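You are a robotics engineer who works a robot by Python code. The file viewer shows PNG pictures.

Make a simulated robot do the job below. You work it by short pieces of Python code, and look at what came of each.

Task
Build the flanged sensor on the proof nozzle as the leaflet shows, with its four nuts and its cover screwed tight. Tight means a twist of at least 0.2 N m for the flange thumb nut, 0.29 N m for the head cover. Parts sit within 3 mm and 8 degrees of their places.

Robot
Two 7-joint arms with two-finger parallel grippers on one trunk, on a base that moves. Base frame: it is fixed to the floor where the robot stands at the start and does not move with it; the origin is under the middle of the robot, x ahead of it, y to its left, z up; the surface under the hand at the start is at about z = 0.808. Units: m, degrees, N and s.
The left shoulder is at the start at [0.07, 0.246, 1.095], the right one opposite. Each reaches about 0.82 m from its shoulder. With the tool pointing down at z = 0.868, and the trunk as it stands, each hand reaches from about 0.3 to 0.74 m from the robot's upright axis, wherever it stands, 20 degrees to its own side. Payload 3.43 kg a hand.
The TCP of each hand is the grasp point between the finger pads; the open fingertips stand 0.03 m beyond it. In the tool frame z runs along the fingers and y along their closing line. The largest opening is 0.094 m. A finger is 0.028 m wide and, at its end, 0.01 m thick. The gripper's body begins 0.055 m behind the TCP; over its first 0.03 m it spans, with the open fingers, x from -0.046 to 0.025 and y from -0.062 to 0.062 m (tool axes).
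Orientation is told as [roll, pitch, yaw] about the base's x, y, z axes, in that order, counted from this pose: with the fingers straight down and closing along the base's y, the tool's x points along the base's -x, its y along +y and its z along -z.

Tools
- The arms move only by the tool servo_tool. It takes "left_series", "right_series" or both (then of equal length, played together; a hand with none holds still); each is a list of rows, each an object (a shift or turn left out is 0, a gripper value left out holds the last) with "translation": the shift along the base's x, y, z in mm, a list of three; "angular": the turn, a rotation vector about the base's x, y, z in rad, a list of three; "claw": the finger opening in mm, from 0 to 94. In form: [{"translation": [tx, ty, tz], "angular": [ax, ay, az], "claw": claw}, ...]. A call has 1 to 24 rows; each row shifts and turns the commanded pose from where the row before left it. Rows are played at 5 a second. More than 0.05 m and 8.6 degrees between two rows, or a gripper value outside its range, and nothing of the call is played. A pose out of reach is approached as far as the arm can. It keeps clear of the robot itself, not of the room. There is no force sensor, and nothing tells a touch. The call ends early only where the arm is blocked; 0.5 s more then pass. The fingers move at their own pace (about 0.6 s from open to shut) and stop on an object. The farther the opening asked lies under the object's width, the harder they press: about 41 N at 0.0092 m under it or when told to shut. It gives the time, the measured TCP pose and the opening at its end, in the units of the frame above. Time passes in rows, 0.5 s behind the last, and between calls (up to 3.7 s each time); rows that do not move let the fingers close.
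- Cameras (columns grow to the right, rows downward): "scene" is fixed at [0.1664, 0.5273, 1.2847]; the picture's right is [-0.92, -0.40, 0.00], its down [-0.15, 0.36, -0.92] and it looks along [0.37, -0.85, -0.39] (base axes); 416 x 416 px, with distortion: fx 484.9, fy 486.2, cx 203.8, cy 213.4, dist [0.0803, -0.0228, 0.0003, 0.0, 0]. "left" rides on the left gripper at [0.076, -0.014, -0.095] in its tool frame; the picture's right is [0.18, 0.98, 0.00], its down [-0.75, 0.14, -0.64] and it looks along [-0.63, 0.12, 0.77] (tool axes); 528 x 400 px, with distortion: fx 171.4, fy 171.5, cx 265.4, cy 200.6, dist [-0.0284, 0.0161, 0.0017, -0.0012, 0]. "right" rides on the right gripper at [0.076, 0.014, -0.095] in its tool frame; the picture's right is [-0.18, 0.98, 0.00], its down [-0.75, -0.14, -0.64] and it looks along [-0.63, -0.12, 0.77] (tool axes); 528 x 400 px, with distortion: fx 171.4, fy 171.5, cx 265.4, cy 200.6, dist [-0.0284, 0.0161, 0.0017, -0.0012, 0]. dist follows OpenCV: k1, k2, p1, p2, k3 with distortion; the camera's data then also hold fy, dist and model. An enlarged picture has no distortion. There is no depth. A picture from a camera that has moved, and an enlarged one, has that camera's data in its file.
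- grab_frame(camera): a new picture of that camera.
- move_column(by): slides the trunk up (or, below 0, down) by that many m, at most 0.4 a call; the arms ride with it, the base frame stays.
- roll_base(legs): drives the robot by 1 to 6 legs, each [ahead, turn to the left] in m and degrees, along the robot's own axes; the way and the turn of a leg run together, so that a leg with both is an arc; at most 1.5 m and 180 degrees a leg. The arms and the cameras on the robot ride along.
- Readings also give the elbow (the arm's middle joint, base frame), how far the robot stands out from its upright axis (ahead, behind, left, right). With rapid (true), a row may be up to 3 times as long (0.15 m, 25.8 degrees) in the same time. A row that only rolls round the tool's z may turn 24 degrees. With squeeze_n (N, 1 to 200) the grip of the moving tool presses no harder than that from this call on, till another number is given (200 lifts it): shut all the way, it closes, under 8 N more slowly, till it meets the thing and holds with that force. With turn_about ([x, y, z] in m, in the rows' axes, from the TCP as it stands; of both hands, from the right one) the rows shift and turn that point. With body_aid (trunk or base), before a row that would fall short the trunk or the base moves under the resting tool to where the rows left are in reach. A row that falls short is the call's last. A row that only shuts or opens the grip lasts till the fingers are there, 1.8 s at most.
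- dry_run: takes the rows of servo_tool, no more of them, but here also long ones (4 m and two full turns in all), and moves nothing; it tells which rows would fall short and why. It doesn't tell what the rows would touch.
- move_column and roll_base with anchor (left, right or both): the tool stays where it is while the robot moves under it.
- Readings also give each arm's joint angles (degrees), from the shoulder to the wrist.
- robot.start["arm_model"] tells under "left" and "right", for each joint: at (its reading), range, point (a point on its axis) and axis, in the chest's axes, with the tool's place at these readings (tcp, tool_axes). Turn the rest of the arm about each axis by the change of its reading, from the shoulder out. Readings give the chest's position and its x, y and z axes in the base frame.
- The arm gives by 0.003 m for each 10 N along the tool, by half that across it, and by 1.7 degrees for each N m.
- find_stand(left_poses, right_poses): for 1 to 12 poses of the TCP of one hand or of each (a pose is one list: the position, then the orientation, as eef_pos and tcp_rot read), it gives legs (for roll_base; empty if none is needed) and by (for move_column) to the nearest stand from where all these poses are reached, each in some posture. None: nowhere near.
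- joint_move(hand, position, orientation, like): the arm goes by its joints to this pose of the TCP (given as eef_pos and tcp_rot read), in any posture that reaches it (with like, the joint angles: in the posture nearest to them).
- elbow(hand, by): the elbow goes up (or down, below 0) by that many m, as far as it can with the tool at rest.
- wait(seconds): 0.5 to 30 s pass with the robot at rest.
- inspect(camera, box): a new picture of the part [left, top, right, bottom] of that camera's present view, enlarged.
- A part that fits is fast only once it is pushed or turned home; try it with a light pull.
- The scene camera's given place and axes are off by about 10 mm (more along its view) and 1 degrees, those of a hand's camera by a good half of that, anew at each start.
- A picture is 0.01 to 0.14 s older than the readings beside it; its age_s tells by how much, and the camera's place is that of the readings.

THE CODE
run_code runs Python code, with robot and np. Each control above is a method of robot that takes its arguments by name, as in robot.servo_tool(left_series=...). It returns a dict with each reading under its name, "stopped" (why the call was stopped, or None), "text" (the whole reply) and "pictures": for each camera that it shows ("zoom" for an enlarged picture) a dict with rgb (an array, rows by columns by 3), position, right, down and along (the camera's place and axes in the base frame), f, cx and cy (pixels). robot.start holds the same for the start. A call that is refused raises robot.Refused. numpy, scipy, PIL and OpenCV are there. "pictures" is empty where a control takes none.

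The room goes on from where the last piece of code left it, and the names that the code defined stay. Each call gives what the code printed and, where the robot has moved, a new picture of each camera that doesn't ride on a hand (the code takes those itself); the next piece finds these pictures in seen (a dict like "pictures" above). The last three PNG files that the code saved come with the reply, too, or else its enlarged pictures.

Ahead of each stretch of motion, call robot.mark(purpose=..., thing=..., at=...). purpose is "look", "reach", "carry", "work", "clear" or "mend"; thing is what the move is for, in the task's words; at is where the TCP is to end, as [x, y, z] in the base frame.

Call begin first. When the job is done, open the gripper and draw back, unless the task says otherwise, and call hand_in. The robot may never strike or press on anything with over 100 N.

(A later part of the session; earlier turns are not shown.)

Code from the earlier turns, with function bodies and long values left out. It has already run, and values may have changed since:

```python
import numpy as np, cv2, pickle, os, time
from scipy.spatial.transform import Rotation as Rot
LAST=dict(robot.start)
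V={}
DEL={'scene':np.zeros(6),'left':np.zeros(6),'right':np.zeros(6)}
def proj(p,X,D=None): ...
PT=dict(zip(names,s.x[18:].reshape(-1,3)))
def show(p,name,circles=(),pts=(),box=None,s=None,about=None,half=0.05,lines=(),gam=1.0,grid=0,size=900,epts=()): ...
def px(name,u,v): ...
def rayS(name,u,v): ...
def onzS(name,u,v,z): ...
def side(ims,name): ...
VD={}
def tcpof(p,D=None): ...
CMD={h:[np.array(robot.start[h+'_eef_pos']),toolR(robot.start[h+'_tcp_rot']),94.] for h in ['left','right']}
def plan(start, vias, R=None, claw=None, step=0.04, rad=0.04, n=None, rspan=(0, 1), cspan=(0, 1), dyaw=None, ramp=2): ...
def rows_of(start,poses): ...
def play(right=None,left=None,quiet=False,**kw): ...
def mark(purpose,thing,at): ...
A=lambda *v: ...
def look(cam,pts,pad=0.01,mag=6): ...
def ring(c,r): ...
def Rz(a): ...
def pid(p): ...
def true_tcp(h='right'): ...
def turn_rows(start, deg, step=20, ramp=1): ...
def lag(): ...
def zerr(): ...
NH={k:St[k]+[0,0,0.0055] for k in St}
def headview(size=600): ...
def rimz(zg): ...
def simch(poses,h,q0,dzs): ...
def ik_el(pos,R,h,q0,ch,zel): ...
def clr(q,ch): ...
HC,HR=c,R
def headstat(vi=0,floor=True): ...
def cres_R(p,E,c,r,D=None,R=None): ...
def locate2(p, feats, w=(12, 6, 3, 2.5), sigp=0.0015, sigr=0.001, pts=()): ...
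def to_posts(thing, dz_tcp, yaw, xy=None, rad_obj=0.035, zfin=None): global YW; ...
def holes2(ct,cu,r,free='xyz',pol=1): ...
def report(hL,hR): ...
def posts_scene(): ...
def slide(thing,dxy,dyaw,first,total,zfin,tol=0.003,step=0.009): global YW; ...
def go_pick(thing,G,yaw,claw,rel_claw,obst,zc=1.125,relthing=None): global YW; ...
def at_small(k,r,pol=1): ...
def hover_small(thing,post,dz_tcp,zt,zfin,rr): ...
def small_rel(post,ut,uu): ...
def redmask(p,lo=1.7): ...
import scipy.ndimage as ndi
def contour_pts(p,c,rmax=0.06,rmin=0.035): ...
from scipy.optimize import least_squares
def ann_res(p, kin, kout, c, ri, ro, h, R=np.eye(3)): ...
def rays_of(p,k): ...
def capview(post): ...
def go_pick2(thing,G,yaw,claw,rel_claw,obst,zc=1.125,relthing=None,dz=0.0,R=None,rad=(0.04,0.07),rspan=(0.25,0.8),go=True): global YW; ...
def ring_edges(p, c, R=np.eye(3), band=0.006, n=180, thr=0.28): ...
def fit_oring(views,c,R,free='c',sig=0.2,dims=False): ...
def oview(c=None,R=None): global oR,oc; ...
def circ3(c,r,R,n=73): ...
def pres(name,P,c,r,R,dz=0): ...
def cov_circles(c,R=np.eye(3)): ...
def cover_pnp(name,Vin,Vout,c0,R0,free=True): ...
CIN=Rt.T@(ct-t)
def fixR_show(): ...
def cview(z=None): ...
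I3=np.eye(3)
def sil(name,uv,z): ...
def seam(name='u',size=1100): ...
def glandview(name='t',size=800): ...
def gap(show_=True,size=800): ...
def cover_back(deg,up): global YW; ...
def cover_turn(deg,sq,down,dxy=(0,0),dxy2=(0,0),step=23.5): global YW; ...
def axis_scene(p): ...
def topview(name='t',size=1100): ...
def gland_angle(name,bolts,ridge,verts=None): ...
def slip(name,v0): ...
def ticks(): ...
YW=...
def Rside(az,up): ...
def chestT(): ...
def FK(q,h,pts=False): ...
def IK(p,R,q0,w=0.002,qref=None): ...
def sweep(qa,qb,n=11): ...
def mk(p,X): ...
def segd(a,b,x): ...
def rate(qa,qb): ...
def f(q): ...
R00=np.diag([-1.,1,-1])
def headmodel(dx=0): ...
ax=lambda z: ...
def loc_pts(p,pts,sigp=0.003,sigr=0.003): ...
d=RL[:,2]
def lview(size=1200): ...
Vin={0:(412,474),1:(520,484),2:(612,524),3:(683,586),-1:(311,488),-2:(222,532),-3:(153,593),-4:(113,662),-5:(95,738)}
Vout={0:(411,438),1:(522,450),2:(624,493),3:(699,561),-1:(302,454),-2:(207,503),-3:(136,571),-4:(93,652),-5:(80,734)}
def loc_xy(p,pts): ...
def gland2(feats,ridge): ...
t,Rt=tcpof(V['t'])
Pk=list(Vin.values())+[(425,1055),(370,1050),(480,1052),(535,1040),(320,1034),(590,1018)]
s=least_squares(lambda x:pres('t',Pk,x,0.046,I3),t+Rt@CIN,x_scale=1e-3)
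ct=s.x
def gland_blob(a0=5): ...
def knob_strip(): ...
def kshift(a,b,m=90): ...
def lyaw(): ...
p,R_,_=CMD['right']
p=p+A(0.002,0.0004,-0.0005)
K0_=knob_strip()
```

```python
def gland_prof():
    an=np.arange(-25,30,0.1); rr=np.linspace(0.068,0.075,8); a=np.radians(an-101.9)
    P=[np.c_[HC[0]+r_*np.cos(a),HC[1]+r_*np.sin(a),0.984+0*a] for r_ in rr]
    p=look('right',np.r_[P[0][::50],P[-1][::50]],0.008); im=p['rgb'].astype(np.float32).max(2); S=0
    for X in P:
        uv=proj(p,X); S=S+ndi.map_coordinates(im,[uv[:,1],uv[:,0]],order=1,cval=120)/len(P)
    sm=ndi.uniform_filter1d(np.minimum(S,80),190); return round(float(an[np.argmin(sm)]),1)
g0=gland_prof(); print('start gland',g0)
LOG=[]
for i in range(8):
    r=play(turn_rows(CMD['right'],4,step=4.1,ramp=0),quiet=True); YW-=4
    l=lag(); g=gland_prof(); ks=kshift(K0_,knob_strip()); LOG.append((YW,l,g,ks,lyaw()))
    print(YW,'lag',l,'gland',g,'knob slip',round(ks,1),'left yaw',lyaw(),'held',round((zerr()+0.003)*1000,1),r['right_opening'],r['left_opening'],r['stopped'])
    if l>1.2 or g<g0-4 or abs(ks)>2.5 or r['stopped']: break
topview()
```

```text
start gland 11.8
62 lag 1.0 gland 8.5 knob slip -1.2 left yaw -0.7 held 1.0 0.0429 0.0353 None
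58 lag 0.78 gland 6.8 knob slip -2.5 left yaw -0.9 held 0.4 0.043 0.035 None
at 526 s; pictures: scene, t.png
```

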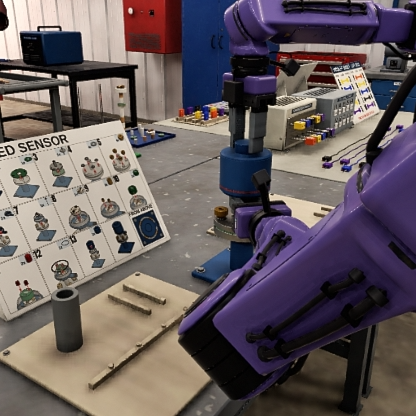

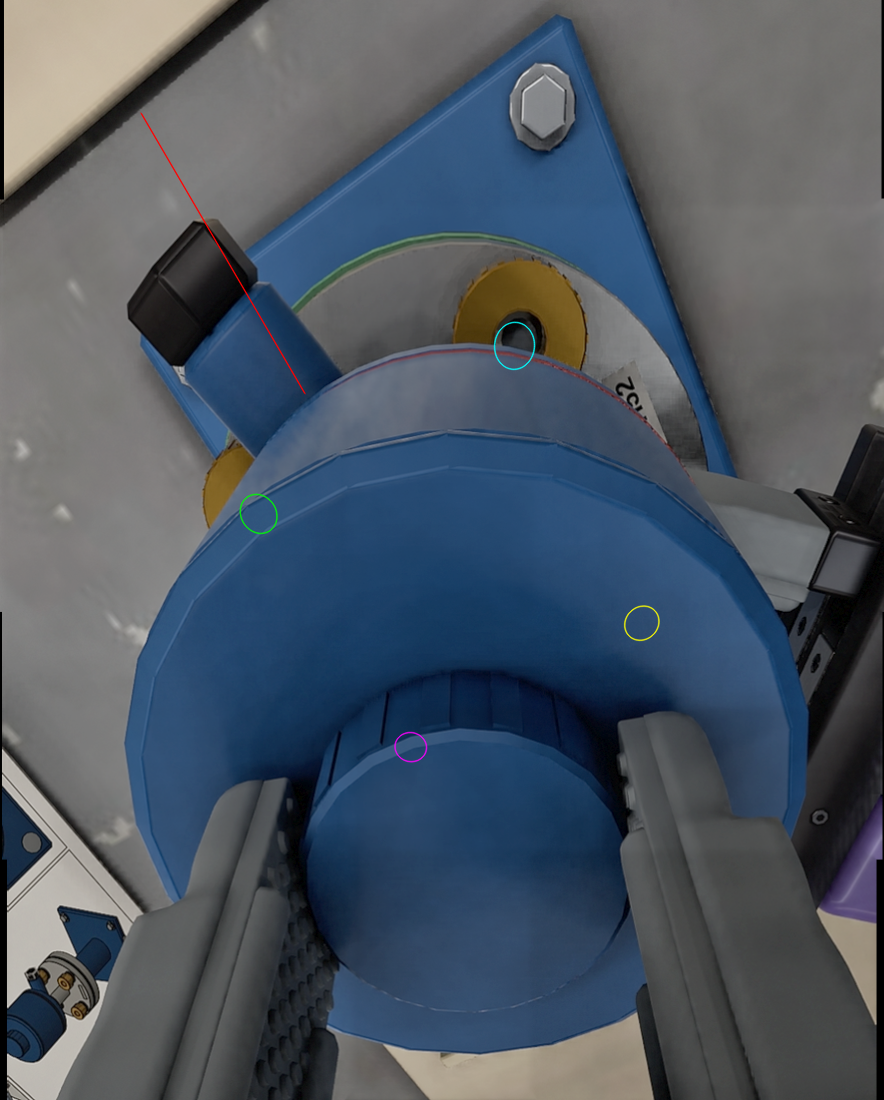

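```python
r=play(turn_rows(CMD['right'],10,step=3.4,ramp=0),quiet=True); YW-=10
l=lag(); g=gland_prof(); ks=kshift(K0_,knob_strip())
print(YW,'lag',l,'gland',g,'knob slip',round(ks,1),'left yaw',lyaw(),'held',round((zerr()+0.003)*1000,1),r['right_opening'],r['left_opening'],r['stopped'])
topview(); gap()
```

```text
48 lag 1.13 gland -1.2 knob slip -3.8 left yaw -1.0 held 0.4 0.0429 0.0346 None
cover bottom over shoulder (mm) [np.float64(3.75), np.float64(3.65), np.float64(3.7), np.float64(20.0), np.float64(19.25)] 10.07
at 527 s; pictures: scene, t.png, u.png
```

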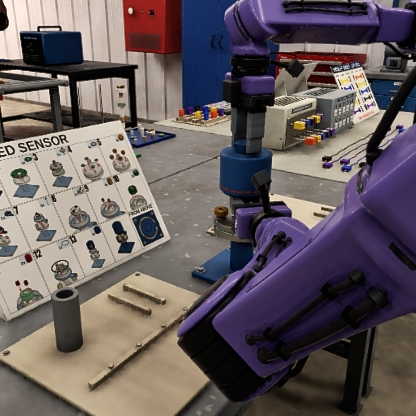

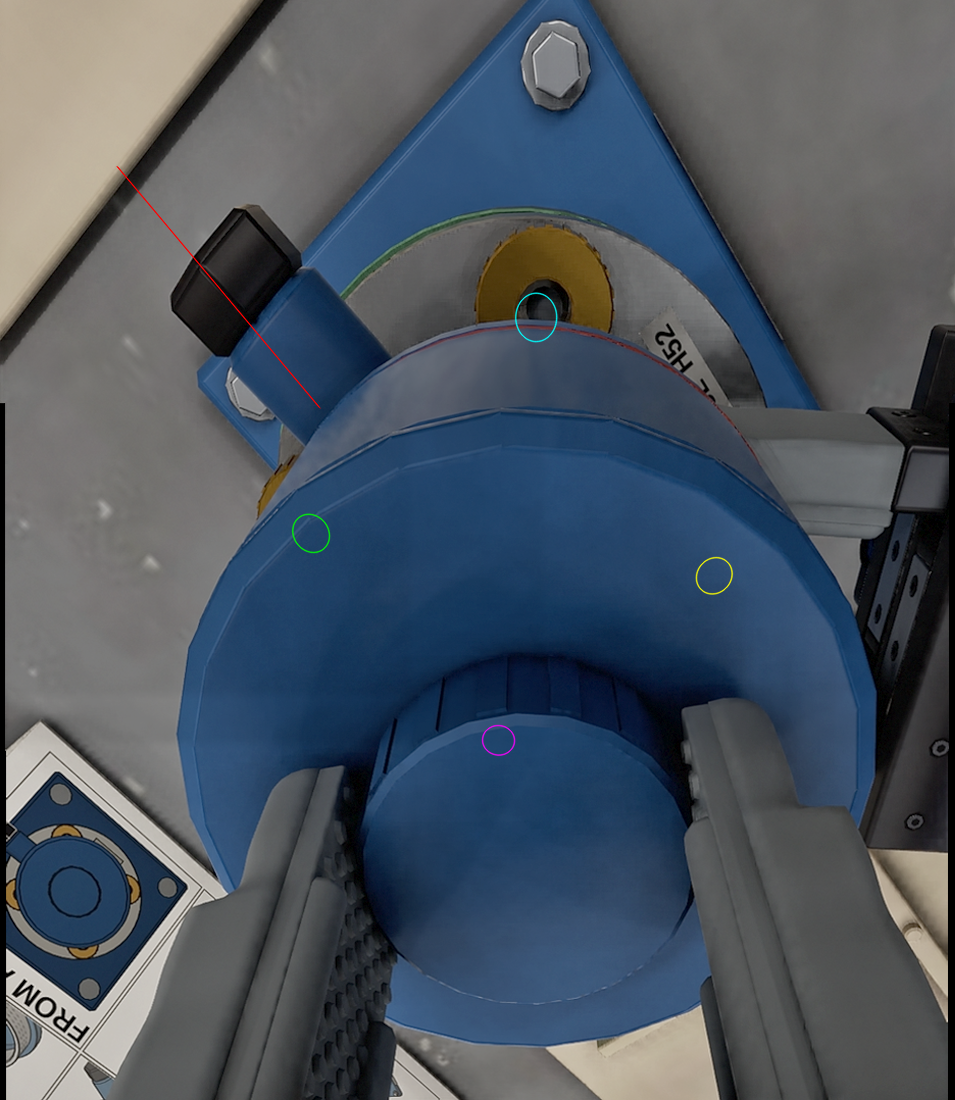

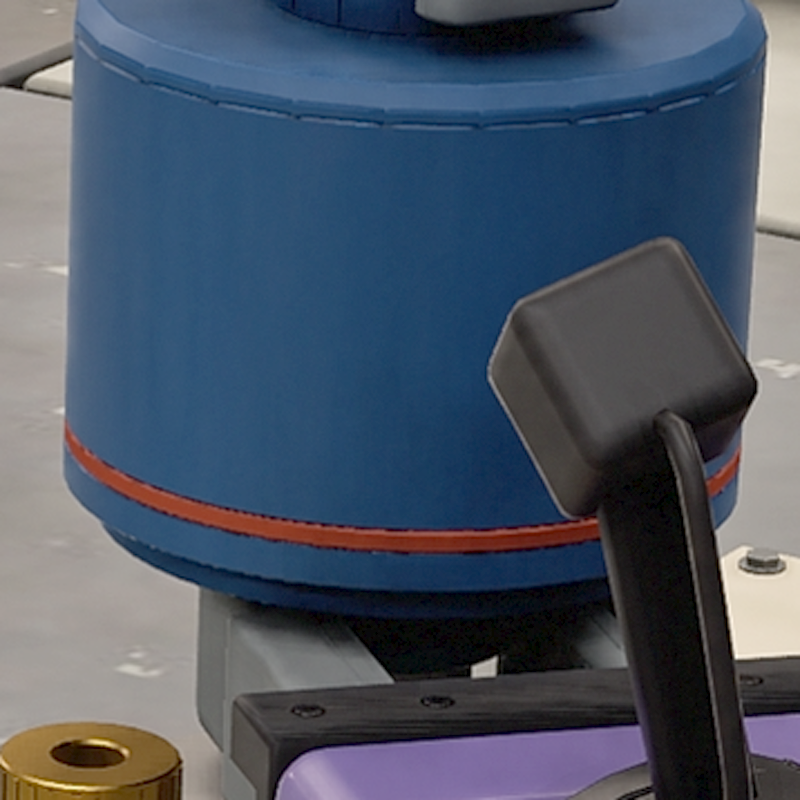

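```python
mark('clear','head base',CMD['left'][0]-CMD['left'][1][:,2]*0.15)
pR,RR_,_=CMD['right']; pL,RLc,_=CMD['left']
r=play(right=[(pR,RR_@Rz(-1.3),0)],left=[(pL,RLc,50)]); YW+=1.3
print('lag',lag(),'gland',gland_prof(),lyaw())
topview(); lview_=look('left',np.r_[ring(HC,0.052),ring(A(HC[0],HC[1],0.92),0.065)],0.008); show(lview_,'b',about=A(HC[0],HC[1],0.955)-d*0.02,half=0.085,size=800,gam=0.6)
```

```text
right t 527.8 pos [ 433.6 -333.4 1090.9] rpy [0.4, 0.0, 48.9] open 42.9 | meas-cmd [-0.1  1.  -2.6] [ 0.26  0.3  -0.4 ] | q [124.4, 82.2, 61.7, 124.1, -47.5, -111.3, 28.2] chest [0.0308, -0.0, 1.2502] 
left t 527.8 pos [ 421.5 -317.8  961.4] rpy [161.0, 89.8, -73.4] open 50.0 | meas-cmd [-0.8 -0.3 -0.2] [-0.19 -0.06 -0.6 ] | q [39.9, -10.5, 87.6, 71.6, -72.5, 39.0, 94.0] chest [0.0308, -0.0, 1.2502] 
lag -0.43 gland -1.3 -0.6
at 528 s; pictures: scene, t.png, b.png
```

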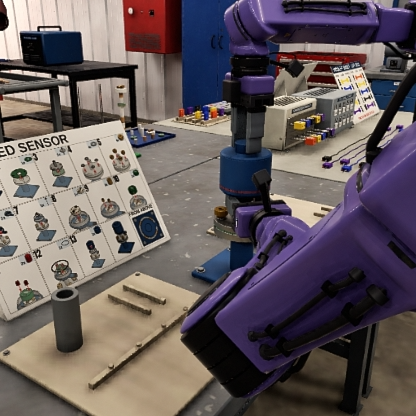

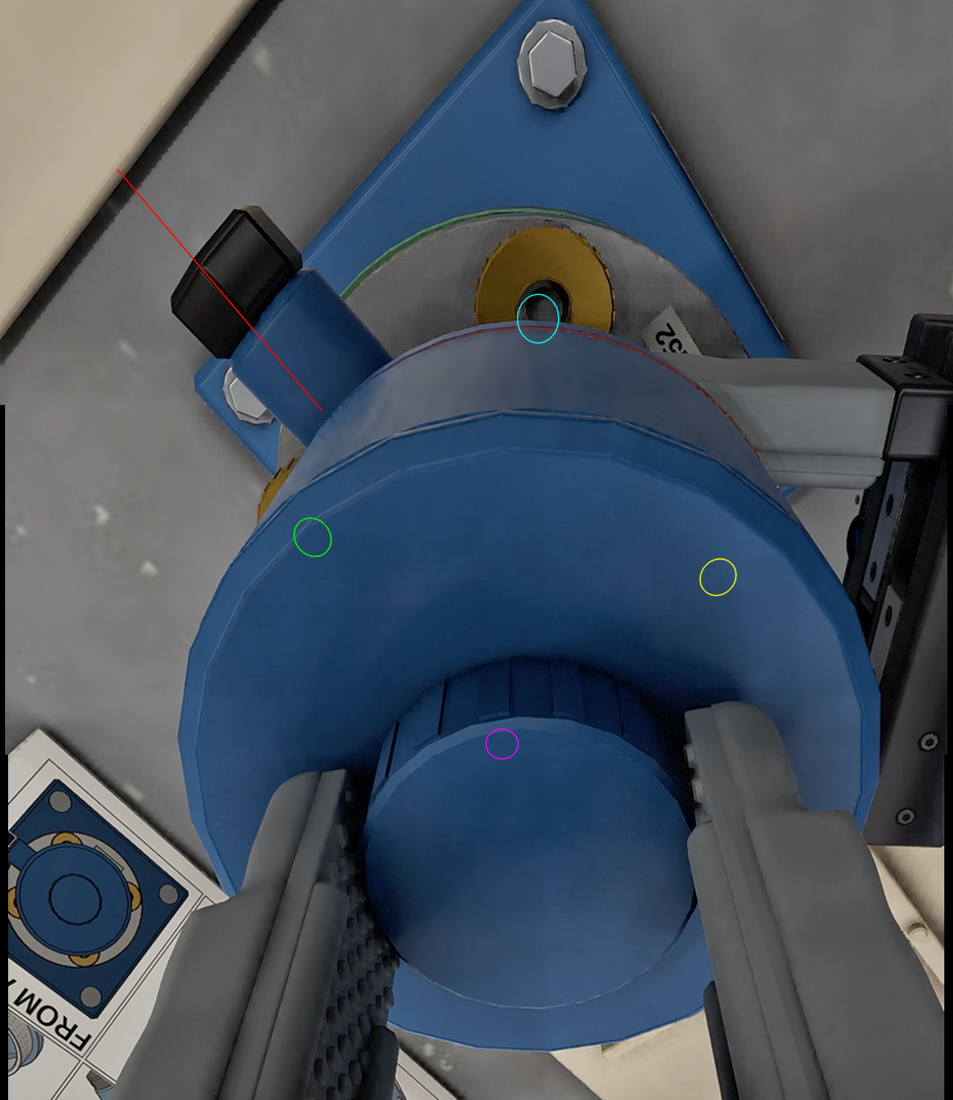

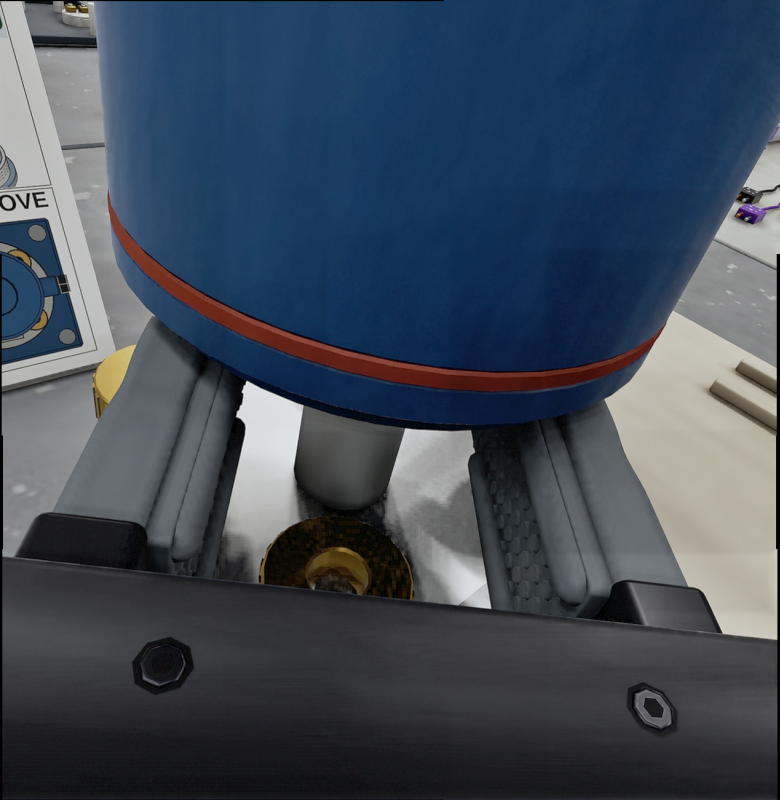

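```python
pL,RLc,_=CMD['left']; dL=RLc[:,2]; pR,RR_,_=CMD['right']
sL=[0.004,0.014,0.030,0.047,0.066,0.088,0.113,0.138,0.160,0.176,0.186,0.190]
PL_=[(pL-dL*s+A(0,0,max(0,s-0.10)*0.35),RLc,50 if s<0.11 else 94) for s in sL]
first=(pR+A(0,0,0.0005),RR_,62)
PR_=[first]+plan(first,[pR+A(0,0,0.075),A(0.36,-0.47,1.165)],claw=94,n=11,rad=0.05,cspan=(0.4,0.401),ramp=3)
print([np.round(p*1000).tolist()+[c] for p,_,c in PR_])
txt=robot.dry_run(left_series=rows_of(CMD['left'],PL_),right_series=rows_of(CMD['right'],PR_))['text']; print(txt); assert 'every row' in txt
mark('clear','cover',PR_[-1][0])
r=play(right=PR_,left=PL_)
V['fs']=look('scene',np.r_[ring(HC+A(0,0,0.08),0.06),ring(A(HC[0],HC[1],0.88),0.07)],0.006)
show(V['fs'],'a',about=A(HC[0],HC[1],0.975),half=0.11,size=1000,gam=0.7,circles=headmodel())
V['l']=look('left',np.r_[ring(HC+A(0,0,0.07),0.06),ring(A(HC[0],HC[1],0.88),0.07)],0.008)
show(V['l'],'b',about=A(HC[0],HC[1],0.965),half=0.11,size=1100,gam=0.7)
V['t']=look('right',np.r_[ring(HC+A(0,0,0.07),0.06),ring(A(HC[0],HC[1],0.81),0.11),ring(A(HC[0],HC[1],0.98),0.09)],0.008)
show(V['t'],'t',about=A(HC[0],HC[1]-0.02,0.965),half=0.13,size=1100,gam=0.7)
```

```text
[[434.0, -334.0, 1094.0, 62], [434.0, -334.0, 1099.0, 62.0], [434.0, -334.0, 1112.0, 62.0], [433.0, -335.0, 1131.0, 62.0], [428.0, -345.0, 1155.0, 62.0], [416.0, -366.0, 1167.0, 94.0], [404.0, -390.0, 1167.0, 94.0], [391.0, -414.0, 1166.0, 94.0], [378.0, -437.0, 1166.0, 94.0], [368.0, -455.0, 1165.0, 94.0], [362.0, -466.0, 1165.0, 94.0], [360.0, -470.0, 1165.0, 94.0]]
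every row is in reach
right t 531.8 pos [ 361.  -469.7 1161.6] rpy [0.4, 0.1, 49.1] open 93.6 | meas-cmd [ 1.   0.3 -3.4] [ 0.19  0.37 -0.2 ] | q [130.5, 105.8, 75.5, 121.5, -19.9, -155.0, 34.8] chest [0.0313, -0.001, 1.2486] 
left t 531.8 pos [ 310.1 -165.3  993.5] rpy [67.9, 89.8, -166.0] open 94.0 | meas-cmd [ 0.  -1.1  0.4] [-0.05  0.19 -0.1 ] | q [32.8, 21.0, 81.7, 118.3, -73.7, 54.2, 72.2] chest [0.0313, -0.001, 1.2486]
at 532 s; pictures: scene, a.png, b.png, t.png
```

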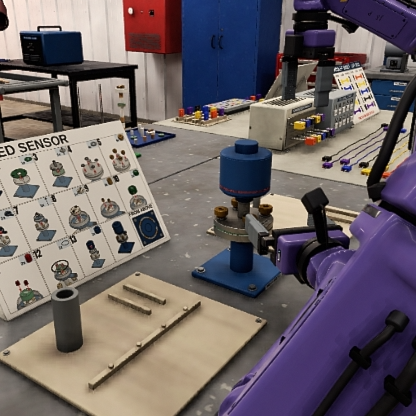

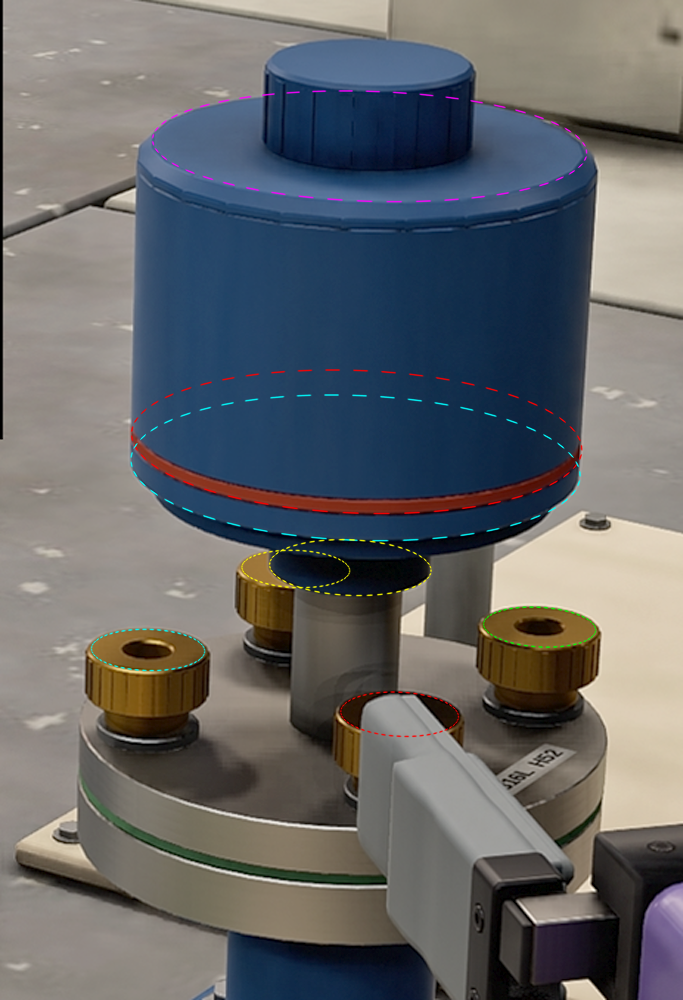

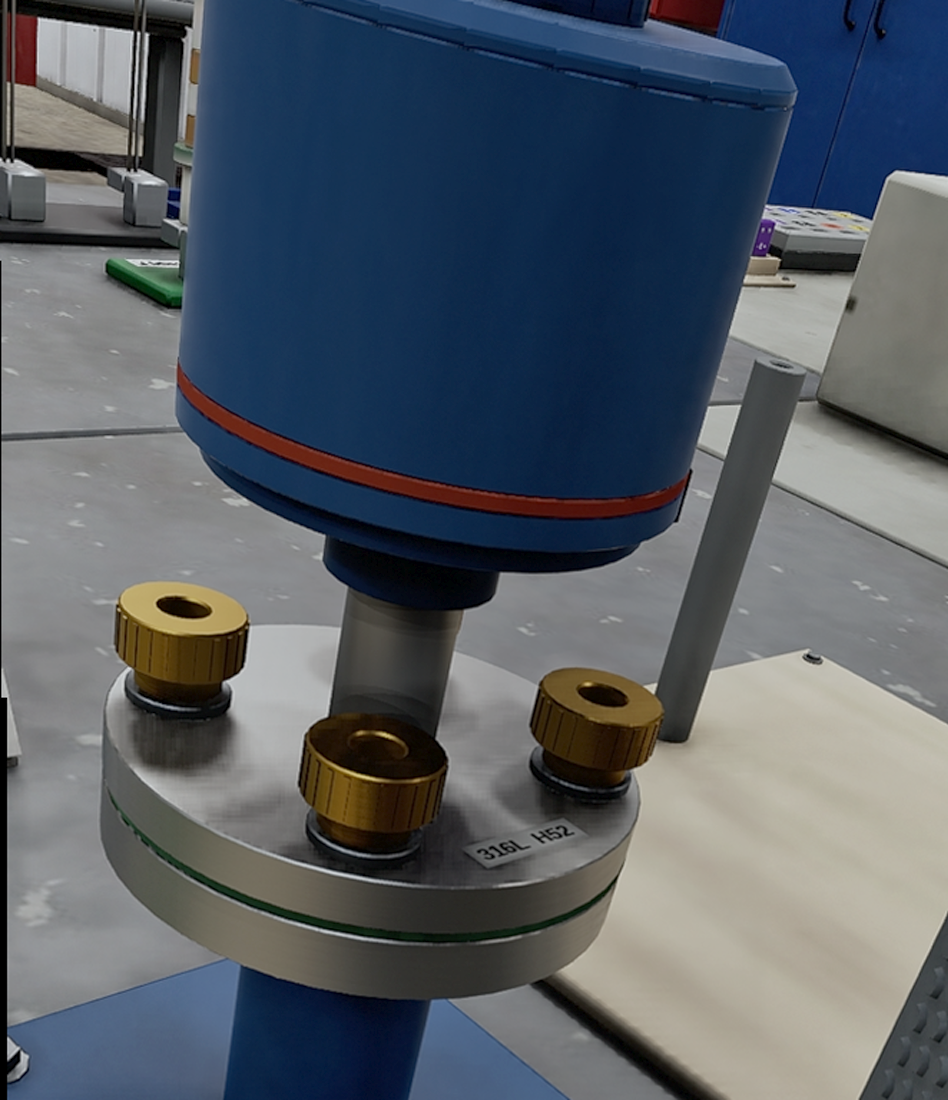

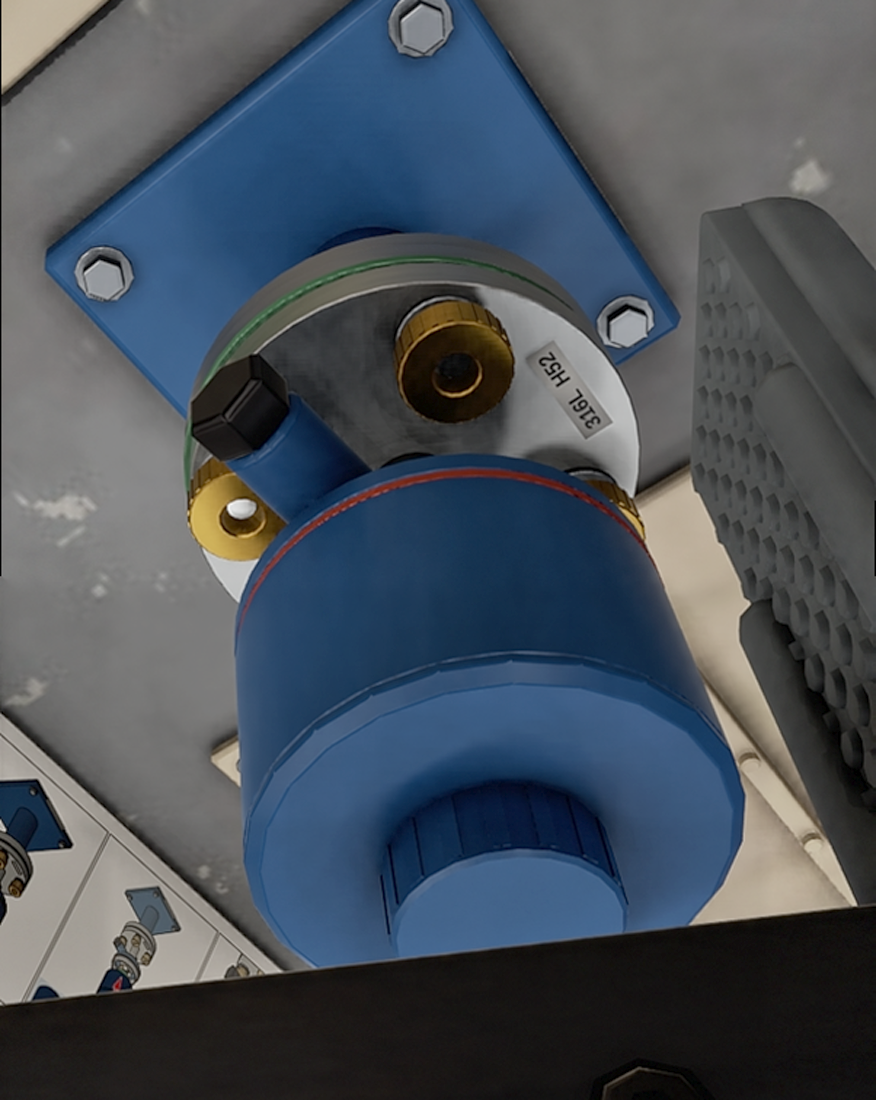

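```python
B4=PT['B1']+PT['B3']-PT['B2']
loc_pts(V['t'],[(B4,np.array(px('t',103,273))),(PT['B1'],np.array(px('t',420,26))),(PT['B2'],np.array(px('t',626,322))),(NH['S1'],np.array(px('t',457,375))),(NH['S4'],np.array(px('t',243,517)))],sigp=0.003,sigr=0.003)
o,dd=rayS('t',230,408)
for rr in(0.078,0.080):
    s=least_squares(lambda x:[np.linalg.norm((o+dd*x[0]-HC)[:2])-rr],[0.28]); g=o+dd*s.x[0]; print('gland end',np.round(g,4),'deg off',round(np.degrees(np.arctan2(g[1]-HC[1],g[0]-HC[0]))+101.9,1))
gap(False); axis_scene(V['fs'])
a=show(V['href'],'u',about=A(HC[0],HC[1],0.95),half=0.07,size=700,gam=0.7); b=show(V['fs'],'t',about=A(HC[0],HC[1],0.95),half=0.07,size=700,gam=0.7); side([a,b],'a'); os.remove('t.png'); os.remove('u.png')
```

```text
err [ 0.15 -3.72  4.14] [0.49 0.04 0.01] [ 0.2  2.   1.3 -1.6  1.2  1.8 -1.9 -1.  -0.4 -0.6]
gland end [ 0.4209 -0.4105  0.9819] deg off 1.5
gland end [ 0.4191 -0.4122  0.9861] deg off 0.4
cover bottom over shoulder (mm) [np.float64(3.7), np.float64(3.7), np.float64(3.7), np.float64(3.8), np.float64(3.85)] 3.75
[-0.95 -0.3   0.  ] [(0.04, np.float64(-0.05), np.float64(48.75)), (0.03, np.float64(0.03), np.float64(48.72)), (0.005, np.float64(0.0), np.float64(48.65)), (-0.005, np.float64(0.13), np.float64(48.72))]
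at 532 s; pictures: a.png
```

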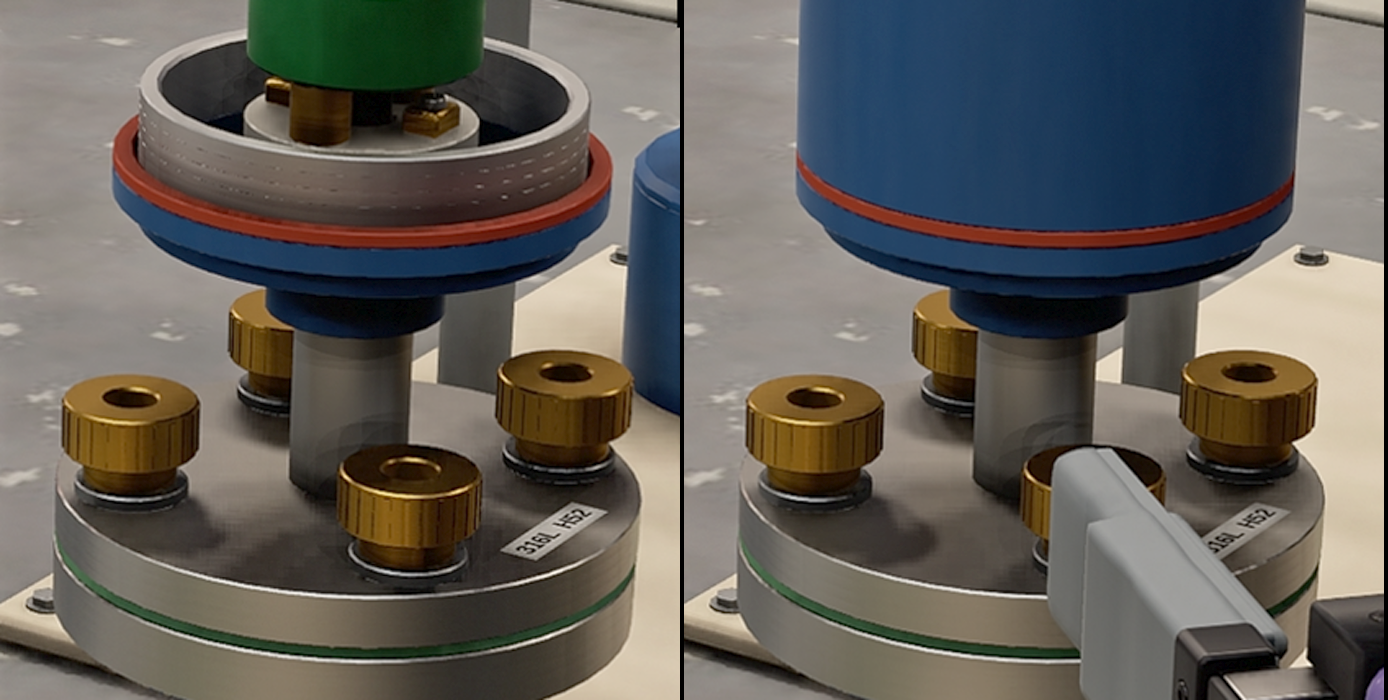

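Request:
hand_in()

```text
Handed in.
```

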